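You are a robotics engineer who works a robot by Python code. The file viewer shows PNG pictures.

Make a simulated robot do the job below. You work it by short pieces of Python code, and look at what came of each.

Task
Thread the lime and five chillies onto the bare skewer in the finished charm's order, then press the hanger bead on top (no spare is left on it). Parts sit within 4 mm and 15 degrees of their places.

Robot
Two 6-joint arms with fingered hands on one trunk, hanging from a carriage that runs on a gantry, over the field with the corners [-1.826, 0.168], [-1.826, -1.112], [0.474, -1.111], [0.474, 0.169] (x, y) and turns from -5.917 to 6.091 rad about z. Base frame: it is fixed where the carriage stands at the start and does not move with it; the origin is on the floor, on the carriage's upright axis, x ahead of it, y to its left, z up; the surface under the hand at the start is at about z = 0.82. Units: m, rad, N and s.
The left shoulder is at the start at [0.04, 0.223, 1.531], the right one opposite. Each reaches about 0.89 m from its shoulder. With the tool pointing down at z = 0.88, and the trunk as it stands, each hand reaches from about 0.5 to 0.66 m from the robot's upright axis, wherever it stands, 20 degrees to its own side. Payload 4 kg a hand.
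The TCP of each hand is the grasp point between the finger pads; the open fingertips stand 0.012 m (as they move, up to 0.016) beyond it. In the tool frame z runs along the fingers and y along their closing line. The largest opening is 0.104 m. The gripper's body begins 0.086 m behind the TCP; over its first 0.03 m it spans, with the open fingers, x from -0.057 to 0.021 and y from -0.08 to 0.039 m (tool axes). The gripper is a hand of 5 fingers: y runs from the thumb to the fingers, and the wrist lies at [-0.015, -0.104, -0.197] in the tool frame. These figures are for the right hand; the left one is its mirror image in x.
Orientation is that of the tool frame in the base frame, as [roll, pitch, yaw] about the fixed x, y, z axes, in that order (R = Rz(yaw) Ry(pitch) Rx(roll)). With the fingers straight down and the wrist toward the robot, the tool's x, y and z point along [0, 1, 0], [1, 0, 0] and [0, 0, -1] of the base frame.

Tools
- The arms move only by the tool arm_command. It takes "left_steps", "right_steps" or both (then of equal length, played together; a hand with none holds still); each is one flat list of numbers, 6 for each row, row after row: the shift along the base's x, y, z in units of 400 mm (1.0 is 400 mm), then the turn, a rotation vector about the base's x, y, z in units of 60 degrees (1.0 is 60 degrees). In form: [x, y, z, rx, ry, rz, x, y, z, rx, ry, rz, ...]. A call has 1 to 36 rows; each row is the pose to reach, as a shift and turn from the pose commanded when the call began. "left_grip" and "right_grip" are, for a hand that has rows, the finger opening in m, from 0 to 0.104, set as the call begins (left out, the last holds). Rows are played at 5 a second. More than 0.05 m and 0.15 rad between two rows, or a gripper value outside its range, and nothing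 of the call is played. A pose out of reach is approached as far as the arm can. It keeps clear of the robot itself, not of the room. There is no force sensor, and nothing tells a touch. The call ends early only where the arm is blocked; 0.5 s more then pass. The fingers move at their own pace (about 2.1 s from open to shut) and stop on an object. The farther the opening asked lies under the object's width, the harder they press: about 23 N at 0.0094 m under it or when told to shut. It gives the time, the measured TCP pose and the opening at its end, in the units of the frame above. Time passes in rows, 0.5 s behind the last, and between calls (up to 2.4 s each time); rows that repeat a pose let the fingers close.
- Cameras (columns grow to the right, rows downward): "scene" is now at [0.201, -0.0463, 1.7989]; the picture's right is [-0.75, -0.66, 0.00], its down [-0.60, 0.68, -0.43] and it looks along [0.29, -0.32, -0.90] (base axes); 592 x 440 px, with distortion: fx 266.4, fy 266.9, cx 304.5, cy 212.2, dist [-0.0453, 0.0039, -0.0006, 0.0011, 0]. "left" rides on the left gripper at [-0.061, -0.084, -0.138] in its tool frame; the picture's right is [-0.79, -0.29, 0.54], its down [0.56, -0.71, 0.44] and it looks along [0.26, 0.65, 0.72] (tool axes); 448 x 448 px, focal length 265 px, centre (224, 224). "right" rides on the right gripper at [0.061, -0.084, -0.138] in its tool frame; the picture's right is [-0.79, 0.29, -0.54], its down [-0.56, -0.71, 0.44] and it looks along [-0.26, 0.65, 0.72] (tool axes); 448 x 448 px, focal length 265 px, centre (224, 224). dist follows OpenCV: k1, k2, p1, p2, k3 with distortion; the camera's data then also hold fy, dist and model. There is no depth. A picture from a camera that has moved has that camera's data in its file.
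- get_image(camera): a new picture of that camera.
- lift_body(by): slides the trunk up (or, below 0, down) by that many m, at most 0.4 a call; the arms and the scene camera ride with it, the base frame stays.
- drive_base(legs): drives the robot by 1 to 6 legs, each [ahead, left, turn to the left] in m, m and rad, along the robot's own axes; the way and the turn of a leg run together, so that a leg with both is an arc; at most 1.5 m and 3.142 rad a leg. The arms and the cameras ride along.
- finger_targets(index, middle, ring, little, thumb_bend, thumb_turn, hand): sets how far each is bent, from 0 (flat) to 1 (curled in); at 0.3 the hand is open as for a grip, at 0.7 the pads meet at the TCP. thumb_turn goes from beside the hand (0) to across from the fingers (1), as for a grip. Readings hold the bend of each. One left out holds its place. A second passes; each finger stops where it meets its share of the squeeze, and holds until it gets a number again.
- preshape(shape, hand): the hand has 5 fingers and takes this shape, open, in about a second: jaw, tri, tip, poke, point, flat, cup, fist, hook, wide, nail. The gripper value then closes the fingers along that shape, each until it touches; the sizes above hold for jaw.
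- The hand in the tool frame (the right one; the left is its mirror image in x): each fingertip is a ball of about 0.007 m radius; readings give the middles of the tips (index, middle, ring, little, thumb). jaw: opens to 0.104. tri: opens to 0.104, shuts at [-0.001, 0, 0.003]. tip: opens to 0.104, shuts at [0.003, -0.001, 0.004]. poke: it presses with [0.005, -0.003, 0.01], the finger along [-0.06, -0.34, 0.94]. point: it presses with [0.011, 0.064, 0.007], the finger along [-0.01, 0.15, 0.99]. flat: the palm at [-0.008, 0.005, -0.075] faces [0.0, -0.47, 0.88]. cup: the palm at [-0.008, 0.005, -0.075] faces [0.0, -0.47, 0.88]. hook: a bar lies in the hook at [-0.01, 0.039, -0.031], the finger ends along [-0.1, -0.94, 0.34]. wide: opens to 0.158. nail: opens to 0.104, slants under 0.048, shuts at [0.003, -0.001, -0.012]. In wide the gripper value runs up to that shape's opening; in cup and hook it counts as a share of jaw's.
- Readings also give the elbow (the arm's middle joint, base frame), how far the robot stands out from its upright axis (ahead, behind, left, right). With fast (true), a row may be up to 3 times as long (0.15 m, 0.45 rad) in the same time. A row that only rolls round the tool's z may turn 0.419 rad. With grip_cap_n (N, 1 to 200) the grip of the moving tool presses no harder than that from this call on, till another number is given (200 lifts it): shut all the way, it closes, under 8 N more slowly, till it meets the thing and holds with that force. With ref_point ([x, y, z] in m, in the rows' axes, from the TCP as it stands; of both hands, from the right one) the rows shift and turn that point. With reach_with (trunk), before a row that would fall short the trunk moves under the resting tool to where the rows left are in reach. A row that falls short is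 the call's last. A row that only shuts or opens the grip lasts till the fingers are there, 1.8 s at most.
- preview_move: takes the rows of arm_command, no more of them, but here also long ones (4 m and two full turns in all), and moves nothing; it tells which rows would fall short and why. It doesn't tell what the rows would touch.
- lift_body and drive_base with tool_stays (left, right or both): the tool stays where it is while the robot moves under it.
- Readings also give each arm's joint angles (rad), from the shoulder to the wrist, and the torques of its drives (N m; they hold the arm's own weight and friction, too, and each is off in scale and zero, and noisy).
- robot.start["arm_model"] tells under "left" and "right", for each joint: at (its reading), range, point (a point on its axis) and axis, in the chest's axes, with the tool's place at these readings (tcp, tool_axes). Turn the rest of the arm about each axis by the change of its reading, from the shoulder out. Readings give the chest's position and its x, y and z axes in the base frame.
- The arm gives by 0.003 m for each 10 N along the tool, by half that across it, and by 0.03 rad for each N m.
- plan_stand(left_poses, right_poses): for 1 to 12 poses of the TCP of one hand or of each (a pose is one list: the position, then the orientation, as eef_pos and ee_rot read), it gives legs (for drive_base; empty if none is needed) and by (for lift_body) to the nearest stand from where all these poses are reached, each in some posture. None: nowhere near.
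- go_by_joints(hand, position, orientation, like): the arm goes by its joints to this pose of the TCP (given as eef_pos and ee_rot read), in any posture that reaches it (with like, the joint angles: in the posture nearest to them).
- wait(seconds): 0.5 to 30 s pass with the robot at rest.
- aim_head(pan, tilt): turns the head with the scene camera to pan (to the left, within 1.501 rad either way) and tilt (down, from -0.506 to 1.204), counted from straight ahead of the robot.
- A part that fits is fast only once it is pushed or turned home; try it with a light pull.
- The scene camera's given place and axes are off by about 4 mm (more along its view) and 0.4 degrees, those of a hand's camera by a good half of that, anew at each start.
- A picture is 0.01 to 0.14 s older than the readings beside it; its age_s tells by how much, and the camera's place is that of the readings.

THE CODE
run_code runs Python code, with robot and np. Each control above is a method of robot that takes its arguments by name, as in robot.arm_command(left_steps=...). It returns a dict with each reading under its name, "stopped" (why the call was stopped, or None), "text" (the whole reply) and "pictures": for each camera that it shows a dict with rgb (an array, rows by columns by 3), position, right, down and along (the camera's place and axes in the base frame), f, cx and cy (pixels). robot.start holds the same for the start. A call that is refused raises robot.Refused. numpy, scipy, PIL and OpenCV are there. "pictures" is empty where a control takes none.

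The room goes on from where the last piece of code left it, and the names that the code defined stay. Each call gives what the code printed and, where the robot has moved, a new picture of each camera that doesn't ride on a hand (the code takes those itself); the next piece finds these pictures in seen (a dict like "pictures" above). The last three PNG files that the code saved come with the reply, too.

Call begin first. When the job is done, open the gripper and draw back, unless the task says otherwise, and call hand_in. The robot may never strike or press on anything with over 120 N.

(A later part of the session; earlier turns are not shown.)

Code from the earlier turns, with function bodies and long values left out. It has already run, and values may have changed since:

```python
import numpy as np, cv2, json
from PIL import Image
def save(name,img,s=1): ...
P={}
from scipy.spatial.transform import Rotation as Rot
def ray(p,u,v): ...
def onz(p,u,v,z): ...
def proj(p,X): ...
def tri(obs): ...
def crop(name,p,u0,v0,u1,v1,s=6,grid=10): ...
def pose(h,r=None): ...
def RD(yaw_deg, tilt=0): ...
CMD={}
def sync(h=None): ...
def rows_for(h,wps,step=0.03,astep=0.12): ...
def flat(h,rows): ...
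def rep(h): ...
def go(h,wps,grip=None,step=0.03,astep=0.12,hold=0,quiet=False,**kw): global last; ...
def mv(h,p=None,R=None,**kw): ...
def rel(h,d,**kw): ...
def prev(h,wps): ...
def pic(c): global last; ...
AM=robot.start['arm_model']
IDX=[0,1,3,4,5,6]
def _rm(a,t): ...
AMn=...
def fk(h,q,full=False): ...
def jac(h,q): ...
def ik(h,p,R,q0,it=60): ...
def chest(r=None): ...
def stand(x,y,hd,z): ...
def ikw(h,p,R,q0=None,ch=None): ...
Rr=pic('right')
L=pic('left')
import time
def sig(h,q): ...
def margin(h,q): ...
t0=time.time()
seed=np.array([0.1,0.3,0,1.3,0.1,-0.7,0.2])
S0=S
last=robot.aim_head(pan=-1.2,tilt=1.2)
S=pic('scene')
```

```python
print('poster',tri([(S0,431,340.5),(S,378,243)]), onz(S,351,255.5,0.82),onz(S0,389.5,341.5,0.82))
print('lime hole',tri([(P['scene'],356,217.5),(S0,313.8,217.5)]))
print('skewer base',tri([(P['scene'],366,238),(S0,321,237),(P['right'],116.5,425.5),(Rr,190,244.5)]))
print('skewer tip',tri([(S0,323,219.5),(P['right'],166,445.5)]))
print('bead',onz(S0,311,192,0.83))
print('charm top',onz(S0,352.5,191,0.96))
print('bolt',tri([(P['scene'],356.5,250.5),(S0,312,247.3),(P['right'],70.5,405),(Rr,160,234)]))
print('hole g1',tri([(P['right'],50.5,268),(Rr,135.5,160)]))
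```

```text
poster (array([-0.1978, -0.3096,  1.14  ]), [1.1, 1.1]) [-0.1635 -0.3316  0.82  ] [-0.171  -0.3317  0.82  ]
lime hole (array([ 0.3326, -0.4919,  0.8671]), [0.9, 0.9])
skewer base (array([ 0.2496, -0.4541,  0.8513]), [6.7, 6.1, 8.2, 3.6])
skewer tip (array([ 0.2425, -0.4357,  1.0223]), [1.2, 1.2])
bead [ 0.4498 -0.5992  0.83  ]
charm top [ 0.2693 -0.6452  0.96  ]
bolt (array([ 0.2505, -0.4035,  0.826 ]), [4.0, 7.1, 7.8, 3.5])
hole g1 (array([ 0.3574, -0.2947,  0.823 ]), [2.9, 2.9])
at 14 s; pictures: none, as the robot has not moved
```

```python
def gj(h,p,R,seed=None):
    global last
    sd=np.array([0.1,0.3,0,1.3,0.1,-0.7,0.2]) if h=='right' else np.array([0.1,0.3,0,1.3,-0.1,-0.7,-0.2])
    q,e,mg,sg=ikw(h,p,R,sd if seed is None else seed); print('ik',q,e,mg,sg)
    assert e<1e-3
    last=robot.go_by_joints(hand=h,position=[float(x) for x in p],orientation=[float(x) for x in R.as_euler('xyz')],like=[float(x) for x in q])
    CMD[h]=(np.array(p,float),R); rep(h)
gj('right',[0.22,-0.33,1.16],RD(0))
print(ikw('left',[0.28,0.2,1.15],RD(0),np.array([0.1,0.3,0,1.3,-0.1,-0.7,-0.2])))
print(ikw('left',[0.28,0.2,1.15],RD(0),np.array([0.1,0.3,0,1.3,-0.1,0.7,-0.2])))
print(ikw('left',[0.28,0.2,1.15],RD(0)))
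print(last['text'])
```

```text
ik [-0.0289  0.2226  0.      1.9274  0.1828 -1.2456  0.0816] 2.1051737493241272e-07 0.5858824506189573 0.11983823081880353
right pos [ 0.2193 -0.33    1.1601] err mm [-0.7  0.   0.1] rot err deg [-0.1 -0.1 -0.1] w 0.1037 q [-0.031, 0.225, 0.0, 1.93, 0.182, -1.244, 0.084] stopped None
(array([ 0.1566, -0.2065,  0.    ,  1.6888, -0.1958, -1.1972, -0.0261]), np.float64(1.357496571646689e-06), np.float64(0.19488153743011108), np.float64(0.13481810490868015))
(array([ 0.1566, -0.2066,  0.    ,  1.6888, -0.1958, -1.1972, -0.0261]), np.float64(7.905551449658156e-07), np.float64(0.19487906033093058), np.float64(0.1348181197134739))
(array([ 0.1382,  0.1815,  0.    ,  1.7795,  2.8623,  1.2471, -3.002 ]), np.float64(0.16187493677162987), np.float64(0.0), np.float64(0.13244099261120648))
t: 16.2
left_eef_pos: [0.3712, -0.0053, 1.0717]
left_ee_rot: [-3.141, -0.001, 1.569]
left_width: 0.104
left_shape: jaw
left_bend: [0.3, 0.3, 0.3, 0.3, 0.3, 0.98]
left_fingertips: [[-0.0097, 0.0585, 0.0041], [0.0095, 0.0597, 0.0036], [0.031, 0.0591, 0.0004], [0.0553, 0.0555, -0.0179], [0.0002, -0.059, 0.0026]]
left_joint angles: [0.525, -0.274, 0.0, 0.89, 2.759, 0.803, -2.902]
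left_joint torques: [22.24, -4.14, 0.32, 8.0, 0.66, -0.57, 0.06]
left_elbow: [-0.0184, 0.1287, 1.3503]
right_eef_pos: [0.2193, -0.33, 1.1601]
right_ee_rot: [3.14, 0.001, 1.569]
right_width: 0.1037
right_shape: jaw
right_bend: [0.3, 0.3, 0.3, 0.3, 0.3, 0.98]
right_fingertips: [[0.0115, 0.0575, 0.0027], [-0.0096, 0.0587, 0.0042], [-0.0314, 0.0597, -0.0008], [-0.0545, 0.0556, -0.0183], [0.0002, -0.0587, 0.0022]]
right_joint angles: [-0.031, 0.225, 0.0, 1.93, 0.182, -1.244, 0.084]
right_joint torques: [8.89, 3.72, 0.33, 7.3, -1.03, 0.81, 0.17]
right_elbow: [-0.1911, -0.3031, 1.2847]
trunk travel left (down, up): [-0.794, 0.006]
robot x, y, heading: [-0.2481, -0.0006, 0.002]
stands out: [0.697, 0.094, 0.291, 0.392]
chest position: [-0.2512, -0.0013, 1.6216]
chest axes: [[1.0, 0.0001, 0.0], [-0.0001, 1.0, -0.0001], [0.0, 0.0001, 1.0]]
head pan, tilt: [-1.199, 1.201]
at 16 s; pictures: scene
```

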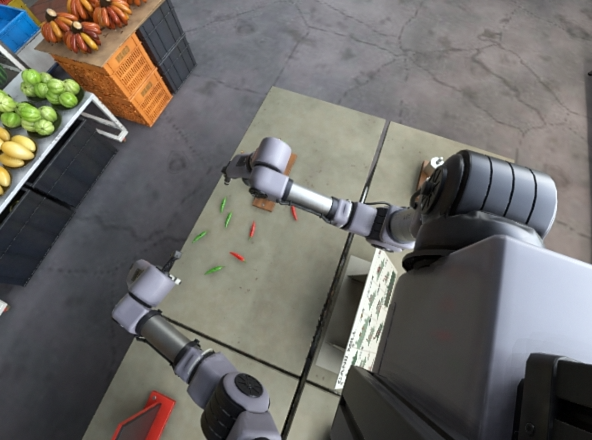

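```python
gj('left',[0.28,0.24,1.17],RD(0))
def drive_to(x,y,hd,**kw):
    global last
    x0,y0,h0=last['robot x, y, heading']
    dh=hd-h0; d=np.array([x-x0,y-y0])
    # constant-twist arc
    c,s=np.cos(h0),np.sin(h0); dl=np.array([c*d[0]+s*d[1],-s*d[0]+c*d[1]])
    legs=[]
    if np.linalg.norm(dl)>0.002: legs.append([float(dl[0]),float(dl[1]),0.0])
    if abs(dh)>0.005: legs.append([0.0,0.0,float(dh)])
    last=robot.drive_base(legs=legs,**kw); sync()
    print('base',last['robot x, y, heading'],'chest',last['chest position'],last['stopped'])
drive_to(0.1,0.0,0.0)
drive_to(0.1,0.0,-0.8)
drive_to(0.40,0.0,-np.pi/2)
last=robot.aim_head(pan=-0.2,tilt=1.1)
print(last['text'])
```

```text
ik [ 0.1688 -0.0926  0.      1.7572 -0.086  -1.2794 -0.018 ] 7.022111811708659e-07 0.3087836285743144 0.13506550675772275
left pos [0.2808 0.2394 1.169 ] err mm [ 0.8 -0.6 -1. ] rot err deg [ 0.   0.  -0.1] w 0.1041 q [0.169, -0.096, 0.0, 1.758, -0.089, -1.281, -0.017] stopped None
base [0.0833, 0.0013, -0.0] chest [0.083, -0.0006, 1.6216] None
base [0.0981, -0.0005, -0.796] chest [0.0989, -0.0025, 1.6212] None
base [0.4008, -0.008, -1.581] chest [0.3975, -0.0084, 1.6211] None
t: 32.4
left_eef_pos: [0.6319, -0.5433, 1.1693]
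left_ee_rot: [-3.141, 0.002, -0.012]
left_width: 0.1041
left_shape: jaw
left_bend: [0.3, 0.3, 0.3, 0.3, 0.3, 0.98]
left_fingertips: [[-0.0097, 0.0585, 0.0041], [0.0095, 0.0597, 0.0036], [0.031, 0.0591, 0.0004], [0.0553, 0.0555, -0.0179], [0.0002, -0.059, 0.0026]]
left_joint angles: [0.169, -0.096, 0.0, 1.756, -0.087, -1.279, -0.019]
left_joint torques: [16.2, 0.15, 0.4, 8.64, -0.48, 0.42, 0.05]
left_elbow: [0.5866, -0.1432, 1.2904]
right_eef_pos: [0.062, -0.4758, 1.1604]
right_ee_rot: [3.14, 0.001, -0.013]
right_width: 0.1037
right_shape: jaw
right_bend: [0.3, 0.3, 0.3, 0.3, 0.3, 0.98]
right_fingertips: [[0.0115, 0.0575, 0.0027], [-0.0096, 0.0587, 0.0042], [-0.0314, 0.0597, -0.0008], [-0.0545, 0.0556, -0.0183], [0.0002, -0.0587, 0.0022]]
right_joint angles: [-0.031, 0.227, 0.0, 1.929, 0.183, -1.243, 0.086]
right_joint torques: [8.4, 4.51, 0.25, 7.59, -0.95, 0.89, 0.14]
right_elbow: [0.096, -0.0651, 1.2872]
trunk travel left (down, up): [-0.794, 0.006]
robot x, y, heading: [0.4008, -0.008, -1.581]
stands out: [0.607, 0.094, 0.302, 0.393]
chest position: [0.3975, -0.0084, 1.6211]
chest axes: [[-0.0111, -0.9999, 0.0], [0.9999, -0.0111, 0.0], [0.0, 0.0, 1.0]]
head pan, tilt: [-0.199, 1.098]
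at 32 s; pictures: scene
```

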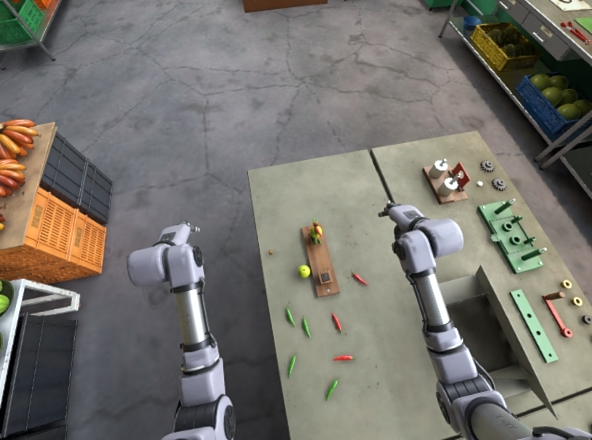

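```python
last=robot.lift_body(by=-0.15); sync(); print(last['chest position'],last['stopped'])
def camrel(h,p):
    tp,R=pose(h); M=R.as_matrix()
    return M.T@(p['position']-tp), M.T@np.stack([p['right'],p['down'],p['along']],1)
Rr=pic('right'); L=pic('left')
CAM={'right':camrel('right',Rr),'left':camrel('left',L)}
print(CAM)
def vcam(h,p,R):
    t,M=CAM[h]; Mw=R.as_matrix()@M
    return dict(position=np.array(p)+R.apply(t),right=Mw[:,0],down=Mw[:,1],along=Mw[:,2],f=264.7,cx=224.,cy=224.)
save('a.png',Rr['rgb'],2); save('b.png',L['rgb'],2)
S=pic('scene'); crop('c.png',S,250,190,400,420,4)
```

```text
[0.398, -0.0083, 1.4729] None
{'right': (array([ 0.0601, -0.0843, -0.1373]), array([[-0.7879, -0.5595, -0.2575],
       [ 0.2894, -0.7054,  0.6471],
       [-0.5436,  0.4353,  0.7177]])), 'left': (array([-0.0605, -0.0842, -0.1372]), array([[-0.7881,  0.5584,  0.2592],
       [-0.2876, -0.7064,  0.6468],
       [ 0.5442,  0.4351,  0.7173]]))}
at 35 s; pictures: scene, a.png, b.png, c.png
```

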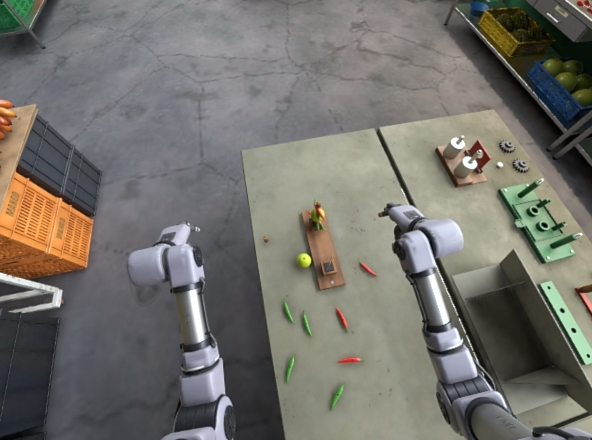

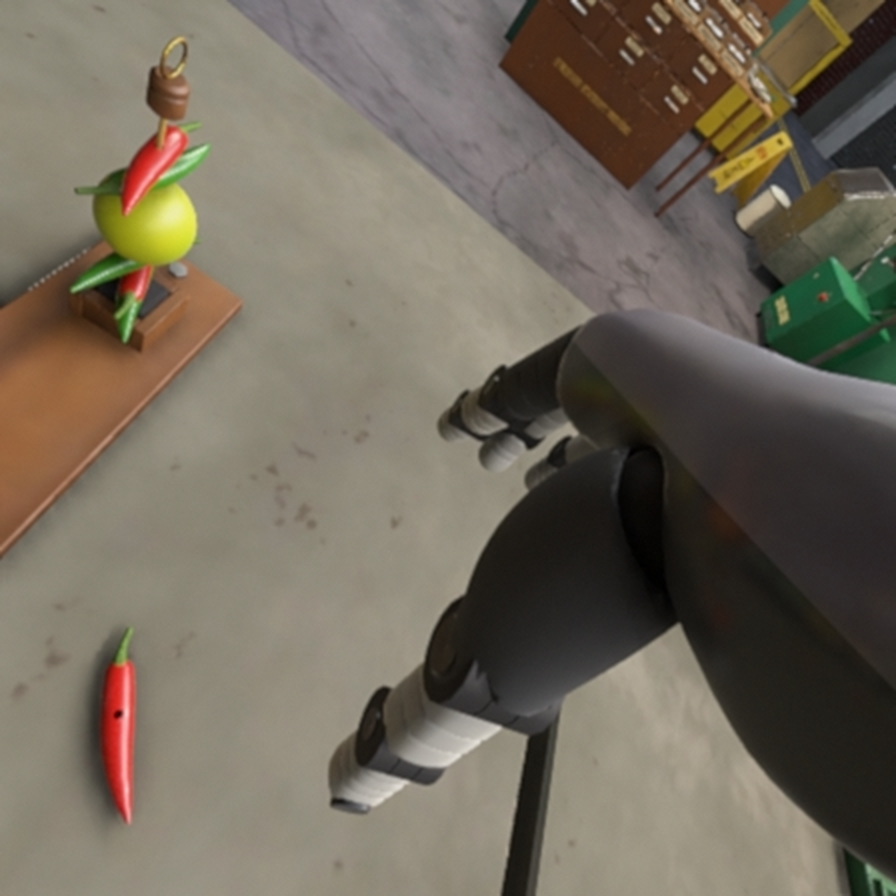

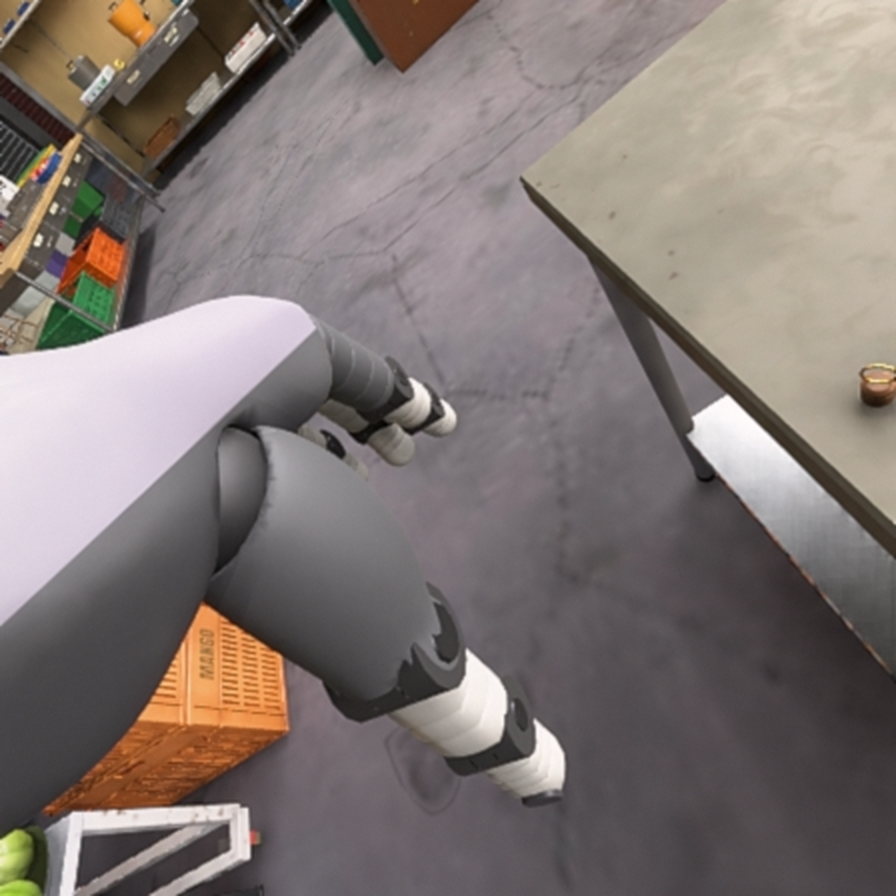

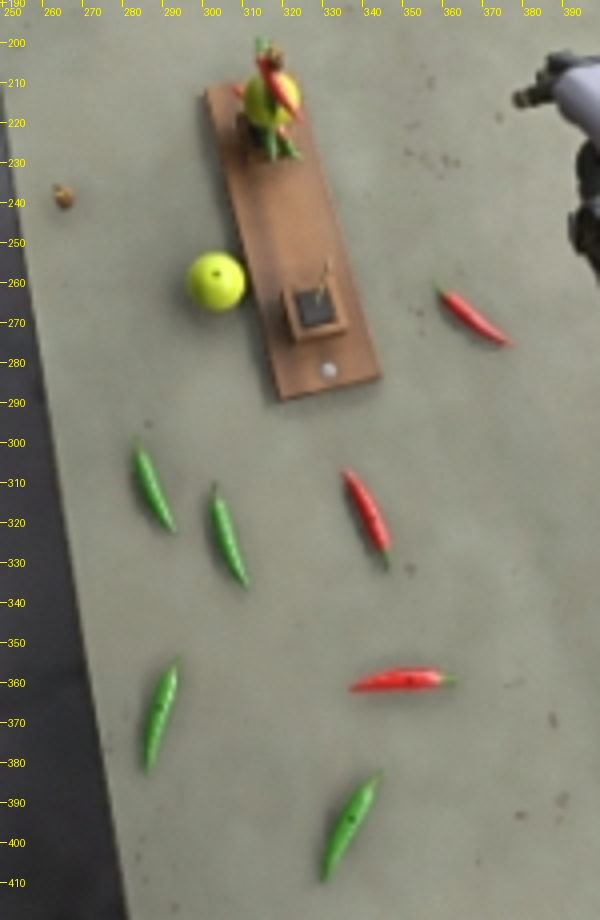

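```python
CH=np.array([0.26,-0.635]); SK=np.array([0.25,-0.455])
def handpts(h):
    a=[[0.011,0.058,0.003,.01],[-0.01,0.059,0.004,.01],[-0.031,0.059,0,.01],[-0.055,0.055,-0.018,.01],[0,-0.06,0.002,.01],[0,-0.055,-0.03,.014],[0.011,0.06,-0.03,.012],[-0.05,0.055,-0.04,.012],
       [0.012,0.04,-0.07,.015],[-0.048,0.035,-0.075,.015],[0,-0.04,-0.07,.025],[-0.015,-0.02,-0.11,.045],[-0.015,-0.06,-0.145,.045],[-0.015,-0.104,-0.197,.06],[0.061,-0.084,-0.138,.022]]
    a=np.array(a)
    if h=='left': a[:,0]*=-1
    return a
def clear(h,p,R,q=None,ch=None):
    a=handpts(h); W=R.apply(a[:,:3])+p; r=a[:,3]
    if q is not None:
        c,C=ch or chest(); pts=fk(h,q,True)[2]@C.T+c
        W=np.vstack([W,pts[2],pts[3],(pts[3]+pts[4])/2,pts[4]]); r=np.r_[r,.07,.05,.045,.06]
    tb=(W[:,2]-r-0.82).min()
    def cyl(c,rad,top):
        dr=np.maximum(np.linalg.norm(W[:,:2]-c,axis=1)-rad,0); dz=np.maximum(W[:,2]-top,0)
        return (np.hypot(dr,dz)-r).min()
    return tb,cyl(CH,0.06,1.02),cyl(SK,0.01,1.0)
def look(h,X,Cpos,px,ch=None,seed=None,show=True):
    t,M=CAM[h]; X=np.array(X,float); Cpos=np.array(Cpos,float)
    dc=np.array([(px[0]-224)/264.7,(px[1]-224)/264.7,1]); dt=M@dc/np.linalg.norm(dc)
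    dw=(X-Cpos)/np.linalg.norm(X-Cpos)
    R0=Rot.align_vectors([dw],[dt])[0]; out=[]
    for a in range(0,360,10):
        R=Rot.from_rotvec(dw*np.radians(a))*R0; p=Cpos-R.apply(t)
        cl=clear(h,p,R)
        if min(cl)<0.03: continue
        q,e,mg,sg=ikw(h,p,R,seed,ch)
        if e>1e-3: continue
        cl=clear(h,p,R,q,ch)
        if min(cl)<0.03: continue
        out.append((min(mg,0.3)+min(sg,0.1)*3,p,R,q,cl,mg,sg))
    out.sort(key=lambda o:-o[0])
    if show:
        for o in out[:3]: print(np.round(o[0],2),o[1],np.round(o[2].as_euler('xyz',degrees=True)),o[3],np.round(o[4],3),round(o[5],2),round(o[6],3))
    return out
for Cp in [(0.12,-0.47,0.95),(0.10,-0.5,0.92),(0.08,-0.56,0.93)]:
    print(Cp); o=look('right',[*CH,0.92],Cp,(120,200))
```

```text
(0.12, -0.47, 0.95)
(0.1, -0.5, 0.92)
(0.08, -0.56, 0.93)
at 35 s; pictures: none, as the robot has not moved
```

```python
c,C=chest()
for dz in [0,-0.15]:
  for Cp in [(0.12,-0.47,1.0),(0.14,-0.47,0.96),(0.36,-0.45,0.98)]:
    for px in [(120,200),(70,300),(200,90)]:
        o=look('right',[*CH,0.92],Cp,px,ch=(c+[0,0,dz],C),show=False)
        if o:
            o=o[0]; print(dz,Cp,px,np.round(o[0],2),o[1],np.round(o[2].as_euler('xyz',degrees=True)),o[3],np.round(o[4],3),round(o[5],2),round(o[6],3))
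```

```text
0 (0.12, -0.47, 1.0) (70, 300) 0.41 [ 0.1505 -0.6327  0.9537] [128. -30.  26.] [ 0.4099  0.2956  0.      0.7192  2.2783 -0.7901 -1.6193] [0.082 0.041 0.099] 0.58 0.035
-0.15 (0.12, -0.47, 1.0) (70, 300) 0.49 [ 0.1498 -0.6087  0.9029] [157. -62. -11.] [ 0.0727  0.1945  0.      1.6161  0.8773 -0.4577  0.4452] [0.042 0.039 0.099] 0.6 0.062
at 35 s; pictures: none, as the robot has not moved
```

```python
c,C=chest()
for h,Cs in [('right',[(0.10,-0.42,0.98),(0.06,-0.46,0.96),(0.03,-0.55,0.96),(0.16,-0.36,1.0)]),('left',[(0.44,-0.45,0.96),(0.50,-0.5,0.95),(0.52,-0.58,0.94)])]:
  for Cp in Cs:
    for px in [(120,200),(70,300),(90,120)]:
        if h=='left': px=(448-px[0],px[1])
        o=look(h,[*CH,0.92],Cp,px,ch=(c+[0,0,-0.12],C),show=False)
        if o:
            o=o[0]; print(h,Cp,px,np.round(o[0],2),o[1],np.round(o[2].as_euler('xyz',degrees=True)),o[3],np.round(o[4],3),round(o[5],2),round(o[6],3))
```

```text
right (0.1, -0.42, 0.98) (120, 200) 0.49 [ 0.1289 -0.5846  0.9397] [136.   1.  31.] [ 0.0527  0.3979  0.      1.6986  1.4012 -0.6027 -1.0134] [0.067 0.03  0.122] 0.8 0.062
right (0.1, -0.42, 0.98) (70, 300) 0.54 [ 0.2075 -0.5458  1.0265] [125.  59.  54.] [ 0.0242  0.4544  0.      1.8836  1.8142 -0.8796 -2.2133] [0.138 0.04  0.044] 0.63 0.081
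right (0.1, -0.42, 0.98) (90, 120) 0.54 [ 0.0928 -0.571   0.8982] [149.  -7.  17.] [ 0.018   0.3245  0.      1.6999  0.8488 -0.6069 -0.4231] [0.036 0.076 0.121] 0.73 0.079
right (0.06, -0.46, 0.96) (120, 200) 0.52 [ 0.1247 -0.6141  0.9199] [133.  -7.  42.] [ 0.3023  0.4322  0.      1.2489  1.8379 -0.8986 -1.343 ] [0.045 0.033 0.158] 0.83 0.072
right (0.06, -0.46, 0.96) (70, 300) 0.6 [ 0.1916 -0.5545  1.0174] [118.  63.  61.] [ 0.1929  0.4905  0.      1.5684  2.0631 -1.2096 -2.4904] [0.117 0.042 0.044] 0.51 0.102
right (0.06, -0.46, 0.96) (90, 120) 0.49 [ 0.0847 -0.6239  0.9145] [140.   6.  32.] [ 0.2098  0.4189  0.      1.4518  1.4584 -0.6733 -1.1981] [0.045 0.07  0.157] 0.82 0.065
right (0.03, -0.55, 0.96) (70, 300) 0.41 [ 0.1925 -0.5751  1.0101] [132.  74.  97.] [ 0.5842  0.3818  0.      1.0431  1.8866 -1.8091 -2.7831] [0.117 0.031 0.052] 0.2 0.069
right (0.03, -0.55, 0.96) (90, 120) 0.44 [ 0.1176 -0.6979  0.9589] [134.  30.  55.] [ 0.6688  0.3737  0.      0.839   1.7538 -1.1471 -2.0697] [0.09  0.038 0.202] 0.78 0.048
right (0.16, -0.36, 1.0) (120, 200) 0.59 [ 0.1472 -0.5308  0.9853] [138.  26.  21.] [-0.1751  0.117   0.      2.0921  0.5648 -0.5669 -0.8894] [0.118 0.032 0.071] 0.42 0.096
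right (0.16, -0.36, 1.0) (70, 300) 0.53 [ 0.2401 -0.5078  1.0358] [139.  66.  52.] [-0.1802  0.118   0.      2.2332  1.0783 -0.8427 -1.9711] [0.121 0.067 0.041] 0.28 0.083
right (0.16, -0.36, 1.0) (90, 120) 0.6 [ 0.1254 -0.5261  1.0276] [135.  55.  11.] [-0.2029 -0.089   0.      2.1474  0.2124 -0.4713 -1.2476] [0.121 0.049 0.072] 0.31 0.11
left (0.44, -0.45, 0.96) (328, 200) 0.39 [ 0.3849 -0.6017  0.9005] [136.  22. -35.] [ 0.1677 -0.2391  0.      1.4591  1.0227 -0.6545 -0.8892] [0.03  0.034 0.158] 0.16 0.075
left (0.44, -0.45, 0.96) (378, 300) 0.44 [ 0.3789 -0.6089  0.9841] [112.   2. -42.] [ 0.1723 -0.1507  0.      1.4903  1.7082 -0.711  -1.7009] [0.082 0.03  0.158] 0.25 0.062
left (0.44, -0.45, 0.96) (358, 120) 0.32 [ 0.4282 -0.6133  0.9074] [142.  -3. -27.] [ 0.1244 -0.3475  0.      1.5692  0.509  -0.5815 -0.9401] [0.039 0.066 0.158] 0.05 0.09
left (0.5, -0.5, 0.95) (328, 200) 0.52 [ 0.4035 -0.6409  0.93  ] [130.  -3. -56.] [ 0.4045 -0.0657  0.      1.2297  1.4024 -0.9402 -1.5073] [0.053 0.035 0.204] 0.34 0.075
left (0.5, -0.5, 0.95) (378, 300) 0.6 [ 0.3593 -0.5742  1.0154] [112. -55. -66.] [ 0.3296 -0.0849  0.      1.4561  1.5936 -1.3343 -2.3687] [0.108 0.045 0.094] 0.32 0.099
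left (0.5, -0.5, 0.95) (358, 120) 0.53 [ 0.4405 -0.6544  0.903 ] [139.  -2. -43.] [ 0.3445 -0.1105  0.      1.3237  1.0434 -0.7698 -1.2282] [0.032 0.077 0.222] 0.29 0.08
left (0.52, -0.58, 0.94) (328, 200) 0.58 [ 0.3547 -0.5634  0.9845] [-57. -43.  99.] [ 0.3271 -0.1105  0.      1.3517  1.3994 -1.4401  2.445 ] [0.089 0.037 0.065] 0.29 0.096
left (0.52, -0.58, 0.94) (378, 300) 0.56 [ 0.3546 -0.5357  0.9563] [-82. -57. 105.] [ 0.4091 -0.129   0.      1.3134  1.2057 -1.7258  2.7417] [0.08  0.056 0.061] 0.26 0.1
left (0.52, -0.58, 0.94) (358, 120) 0.56 [ 0.3724 -0.5516  1.0236] [-37. -40.  83.] [ 0.3427 -0.0432  0.      1.2709  1.7379 -1.4904  2.3126] [0.081 0.052 0.075] 0.36 0.087
at 35 s; pictures: none, as the robot has not moved
```

```python
def chk(h,wps,ch=None,q0=None,show=True):
    q=np.array(last[h+'_joint angles'] if q0 is None else q0,float); W=[]
    for p,R in rows_for(h,wps,0.02,0.08):
        q2,e,mg,sg=ikw(h,p,R,q,ch); W.append([e,mg,sg,np.abs(q2-q).max(),*clear(h,p,R,q2,ch)]); q=q2
    W=np.array(W)
    ok=W[:,0].max()<1e-3 and W[:,1].min()>0.04 and W[:,2].min()>0.025 and W[:,3].max()<0.35
    if show: print('chk',h,'ok' if ok else 'BAD','err %.4f margin %.2f sig %.3f dq %.2f'%(W[:,0].max(),W[:,1].min(),W[:,2].min(),W[:,3].max()),'clear table/charm/skewer',np.round(W[:,4:].min(0),3),'q',np.round(q,2))
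    return ok,W[:,4:].min(0)
last=robot.lift_body(by=-0.12); sync(); print(last['chest position'],last['stopped'],last['right_eef_pos'])
oR=look('right',[*CH,0.92],(0.06,-0.46,0.96),(90,120))[0]
oL=look('left',[*CH,0.92],(0.52,-0.5,0.97),(358,120))[0]
chk('right',[(CMD['right'][0]+[0,-0.03,0.05],None),(oR[1],oR[2])])
chk('left',[(CMD['left'][0]+[0,0,0.05],None),(oL[1],oL[2])])
```

```text
[0.3977, -0.0098, 1.3506] None [0.0627, -0.4767, 0.8915]
0.5 [ 0.0847 -0.6239  0.9145] [140.   6.  32.] [ 0.203   0.4214  0.      1.4665  1.4501 -0.6719 -1.1839] [0.045 0.07  0.157] 0.82 0.065
0.49 [ 0.0849 -0.628   0.9333] [138.  16.  33.] [ 0.1829  0.4306  0.      1.5214  1.4854 -0.6344 -1.3469] [0.063 0.065 0.157] 0.83 0.062
0.48 [ 0.0873 -0.6296  0.9523] [135.  25.  33.] [ 0.1604  0.4407  0.      1.576   1.5333 -0.6017 -1.5227] [0.082 0.058 0.157] 0.84 0.058
0.58 [ 0.4579 -0.6466  0.9049] [144.   2. -44.] [ 0.3501 -0.0845  0.      1.374   0.9408 -0.8773 -1.0384] [0.038 0.092 0.242] 0.32 0.093
0.58 [ 0.458  -0.6533  0.9229] [141.  -7. -46.] [ 0.3364 -0.0928  0.      1.4253  0.9579 -0.8592 -1.1967] [0.054 0.089 0.241] 0.31 0.093
0.58 [ 0.4564 -0.6573  0.9417] [139. -16. -47.] [ 0.3194 -0.1022  0.      1.4787  0.9822 -0.8471 -1.362 ] [0.072 0.084 0.232] 0.3 0.092
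chk right ok err 0.0000 margin 0.56 sig 0.065 dq 0.21 clear table/charm/skewer [0.045 0.07  0.112] q [ 0.2   0.42  0.    1.47  1.45 -0.67 -1.18]
chk left ok err 0.0000 margin 0.27 sig 0.093 dq 0.13 clear table/charm/skewer [0.038 0.092 0.242] q [ 0.35 -0.08  0.    1.37  0.94 -0.88 -1.04]
at 37 s; pictures: scene
```

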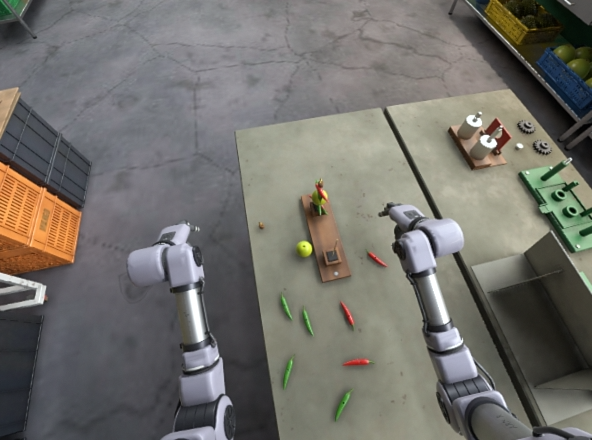

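```python
oL=look('left',[*CH,0.92],(0.52,-0.5,0.97),(358,120),show=False)[2]
go('right',[(CMD['right'][0]+[0,-0.03,0.05],None),(oR[1],oR[2])])
go('left',[(CMD['left'][0]+[0,0,0.08],None),(oL[1],oL[2])])
V=[]
Rr=pic('right'); L=pic('left'); V+=[Rr,L]
save('a.png',Rr['rgb'],2); save('b.png',L['rgb'],2)
```

```text
right pos [ 0.0861 -0.6228  0.9126] err mm [ 1.4  1.1 -1.9] rot err deg [ 0.1 -0.1 -0. ] w 0.1037 q [0.201, 0.417, 0.0, 1.463, 1.45, -0.67, -1.19] stopped None
left pos [ 0.4535 -0.6607  0.9404] err mm [-2.9 -3.4 -1.3] rot err deg [-0.3 -0.2  0.2] w 0.1041 q [0.33, -0.108, 0.0, 1.456, 0.984, -0.834, -1.382] stopped None
at 42 s; pictures: scene, a.png, b.png
```

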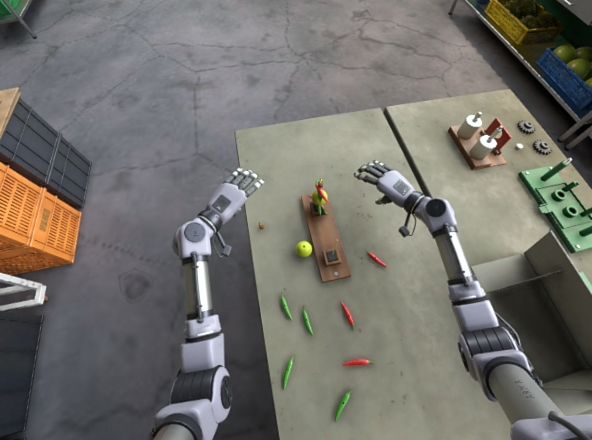

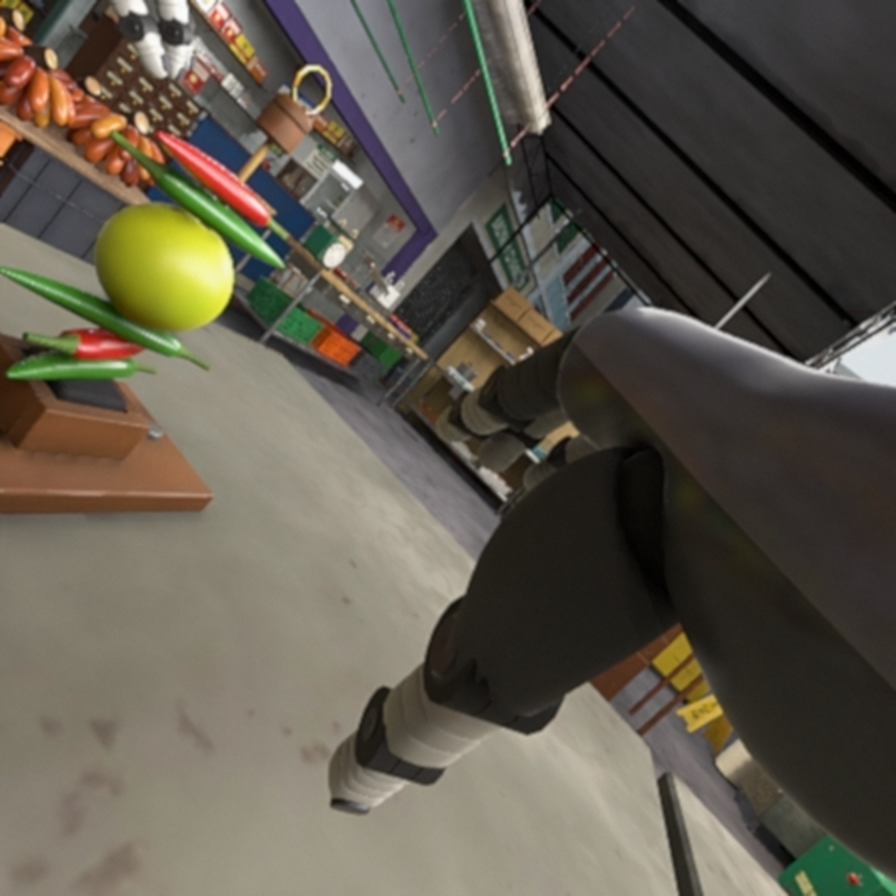

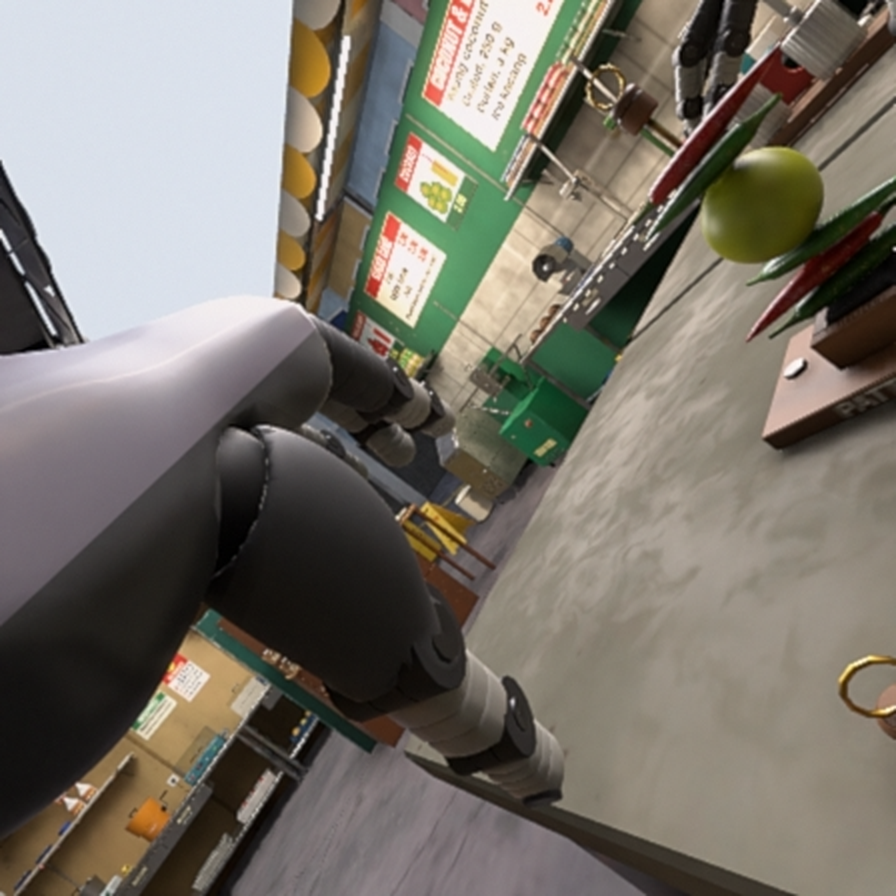

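```python
from PIL import ImageDraw
def planeview(p,X,e1,e2,w,h,res=0.0002,tick=0.01,gain=1.0,lab=True):
    # picture p mapped on the plane through X, e1 to the right, e2 up; w,h half sizes
    X=np.array(X,float); a=np.arange(-w,w,res)+res/2; b=np.arange(h,-h,-res)-res/2
    A,B=np.meshgrid(a,b); W=X+A[...,None]*e1+B[...,None]*e2
    uv=proj(p,W.reshape(-1,3)).reshape(*A.shape,2).astype(np.float32)
    im=cv2.remap(p['rgb'],uv[...,0],uv[...,1],cv2.INTER_CUBIC)
    if gain!=1: im=(255*(im/255.)**(1/gain)).astype(np.uint8)
    im=Image.fromarray(im)
    if lab:
        d=ImageDraw.Draw(im)
        for k in range(-int(w/tick),int(w/tick)+1):
            x=(w+k*tick)/res; d.line([x,0,x,8],fill='cyan'); d.line([x,im.height-8,x,im.height],fill='cyan'); d.text((x+2,8),'%d'%round(k*tick*1000),fill='cyan')
        for k in range(-int(h/tick),int(h/tick)+1):
            y=(h-k*tick)/res; d.line([0,y,8,y],fill='cyan'); d.line([im.width-8,y,im.width,y],fill='cyan'); d.text((10,y-5),'%d'%round(k*tick*1000),fill='cyan')
    return im
def side(p,X,w=0.06,h=0.1,res=0.0002,**kw):
    d=np.array(X,float)-p['position']; d[2]=0; d/=np.linalg.norm(d)
    return planeview(p,X,np.cross(d,[0,0,1.]),np.array([0,0,1.]),w,h,res,**kw)
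def top(p,X,w=0.06,h=0.06,res=0.0002,**kw):
    return planeview(p,X,np.array([1.,0,0]),np.array([0,1.,0]),w,h,res,**kw)
def hcat(ims,name):
    W=sum(i.width for i in ims); H=max(i.height for i in ims); o=Image.new('RGB',(W,H)); x=0
    for i in ims: o.paste(i,(x,0)); x+=i.width
    o.save(name)
print('lime c',tri([(Rr,82,133.5),(L,381,102)]),'bead c',tri([(Rr,142.5,61),(L,317,54)]),'ring',tri([(Rr,156,44.5),(L,302.5,43.5)]))
X=tri([(Rr,82,133.5),(L,381,102)])[0]; X[2]=0.92
hcat([side(Rr,X,0.06,0.11,0.00025),side(L,X,0.06,0.11,0.00025,gain=1.4)],'a.png')
```

```text
lime c (array([ 0.2424, -0.6195,  0.9102]), [0.6, 0.6]) bead c (array([ 0.2432, -0.6209,  0.9835]), [0.7, 0.7]) ring (array([ 0.2437, -0.6213,  0.9996]), [0.8, 0.8])
at 42 s; pictures: a.png
```

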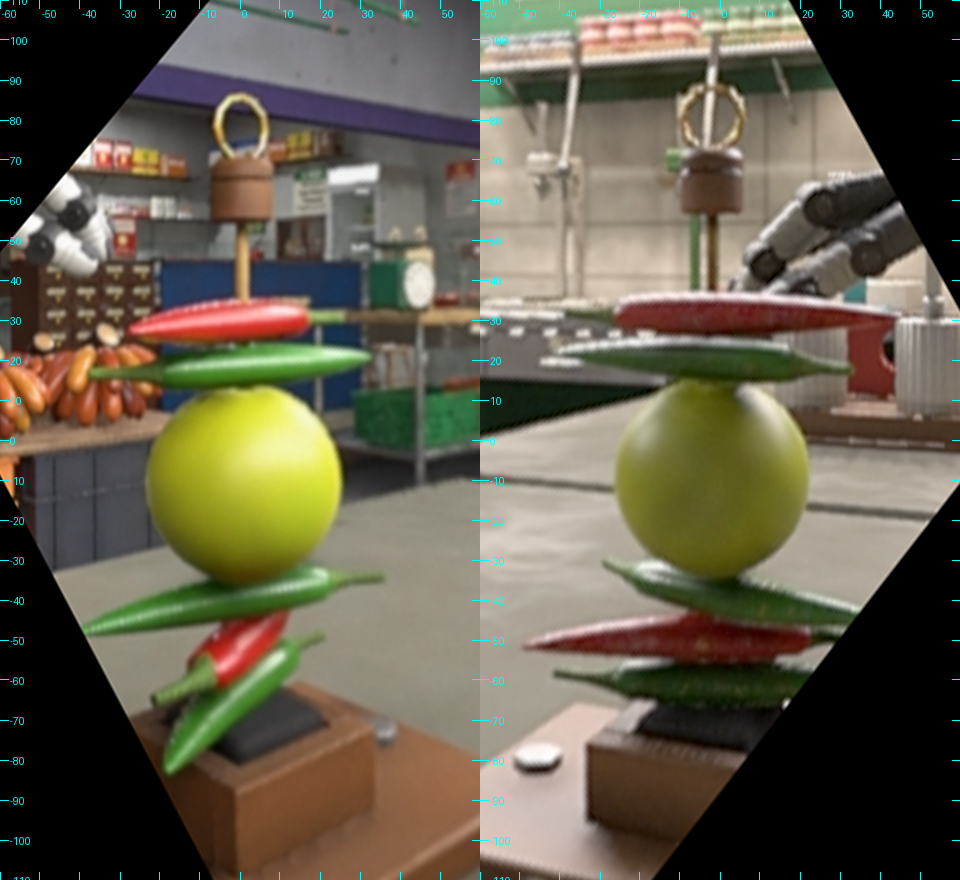

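```python
CH=np.array([0.243,-0.620]); PR,PL=Rr,L
x0,y0,h0=last['robot x, y, heading']
drive_to(x0,y0+0.16,h0)
Rr=pic('right'); L=pic('left'); V+=[Rr,L]
save('a.png',Rr['rgb'],2); save('b.png',L['rgb'],2)
X=np.array([0.246,-0.45,0.92])
hcat([side(Rr,X,0.06,0.11,0.00025),side(L,X,0.06,0.11,0.00025,gain=1.4)],'c.png')
```

```text
base [0.398, 0.1546, -1.59] chest [0.3989, 0.1559, 1.3524] None
at 44 s; pictures: scene, a.png, b.png, c.png
```

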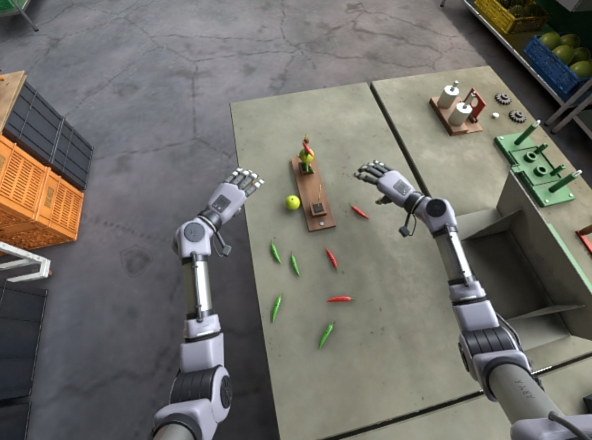

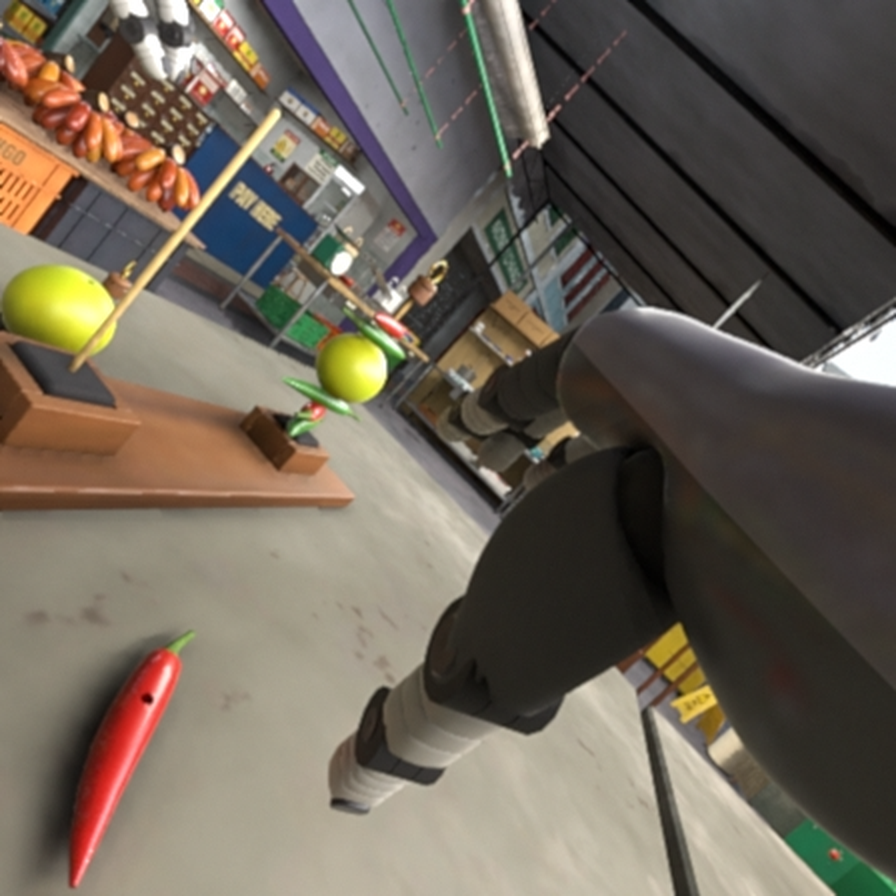

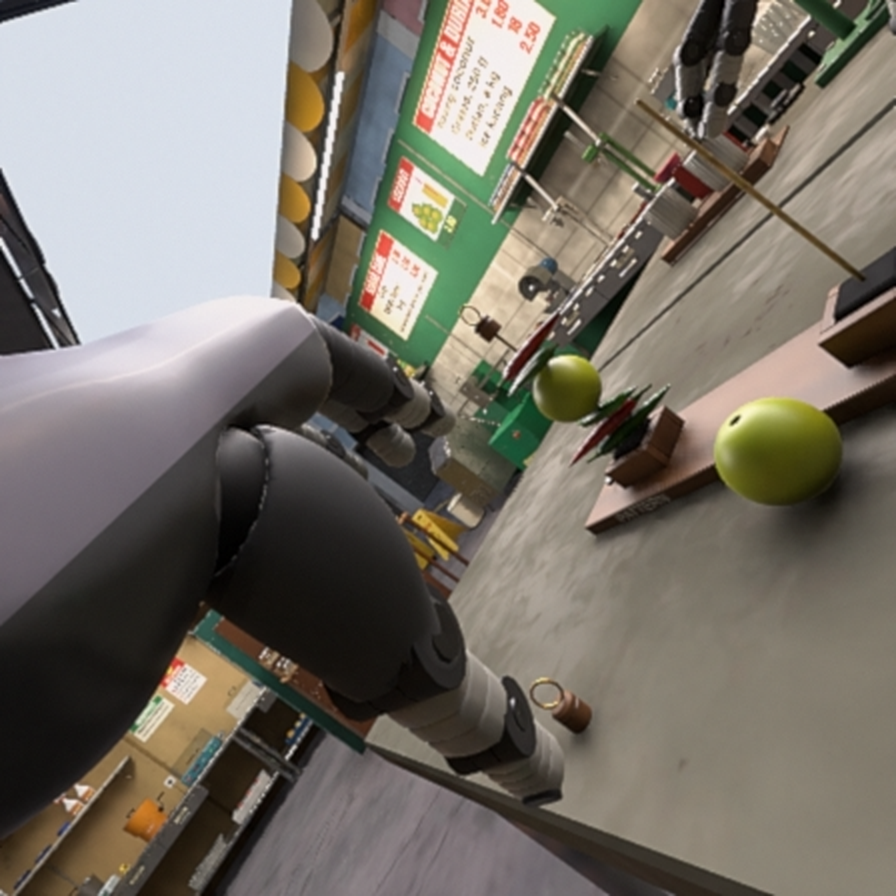

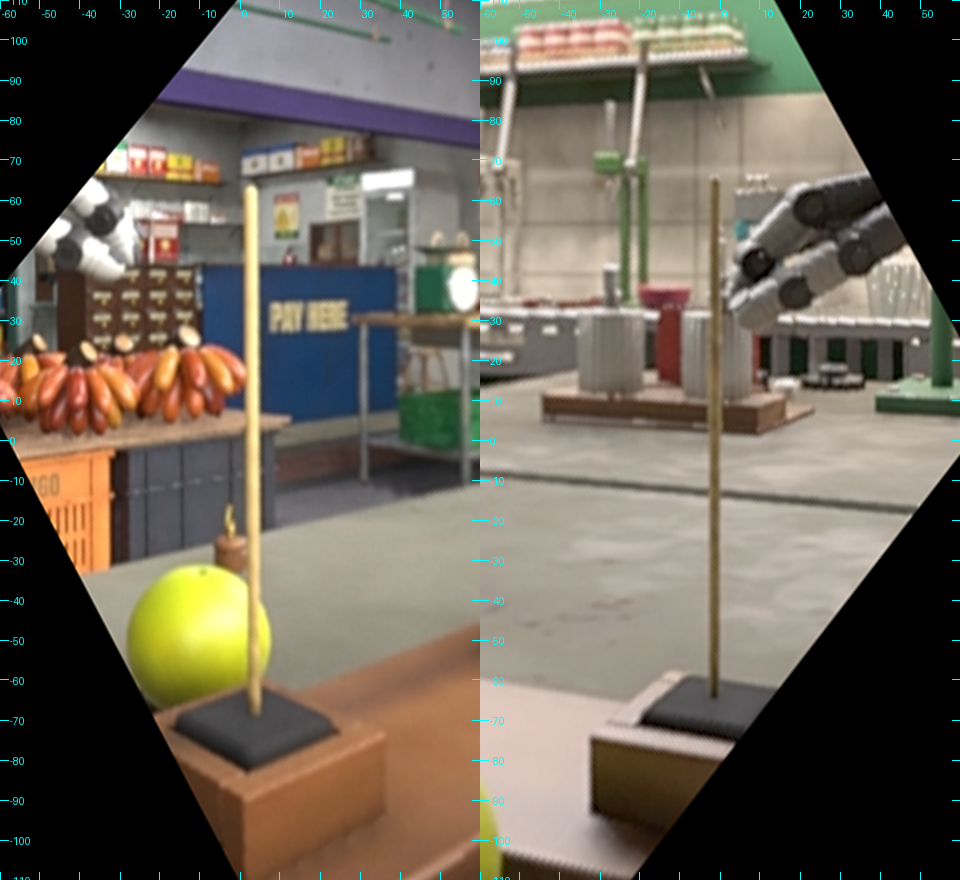

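```python
def sidept(p,X,a,b):
    d=np.array(X,float)-p['position']; d[2]=0; d/=np.linalg.norm(d)
    W=np.array(X)+a*1e-3*np.cross(d,[0,0,1.])+b*1e-3*np.array([0,0,1.]); return (p,*proj(p,W)[0])
print('tip',tri([sidept(Rr,X,2.7,64),sidept(L,X,-1.3,66.3)]))
print('base',tri([sidept(Rr,X,3.8,-68.5),sidept(L,X,-1.6,-64.3)]))
SKV=(Rr,L)
Xl=np.array([0.33,-0.49,0.845]); Xb=np.array([0.44,-0.6,0.835])
hcat([side(Rr,Xl,0.04,0.04,0.0002,tick=0.005),side(L,Xl,0.04,0.04,0.0002,gain=1.4,tick=0.005)],'a.png')
hcat([side(Rr,Xb,0.04,0.04,0.0002,tick=0.005),side(L,Xb,0.04,0.04,0.0002,gain=1.4,tick=0.005)],'b.png')
S=pic('scene')
top(S,[0.28,-0.3,0.826],0.22,0.3,0.0006,tick=0.05).save('c.png')
```

```text
tip (array([ 0.2446, -0.4522,  0.9853]), [1.2, 1.2])
base (array([ 0.2423, -0.4526,  0.853 ]), [1.1, 1.1])
at 44 s; pictures: a.png, b.png, c.png
```

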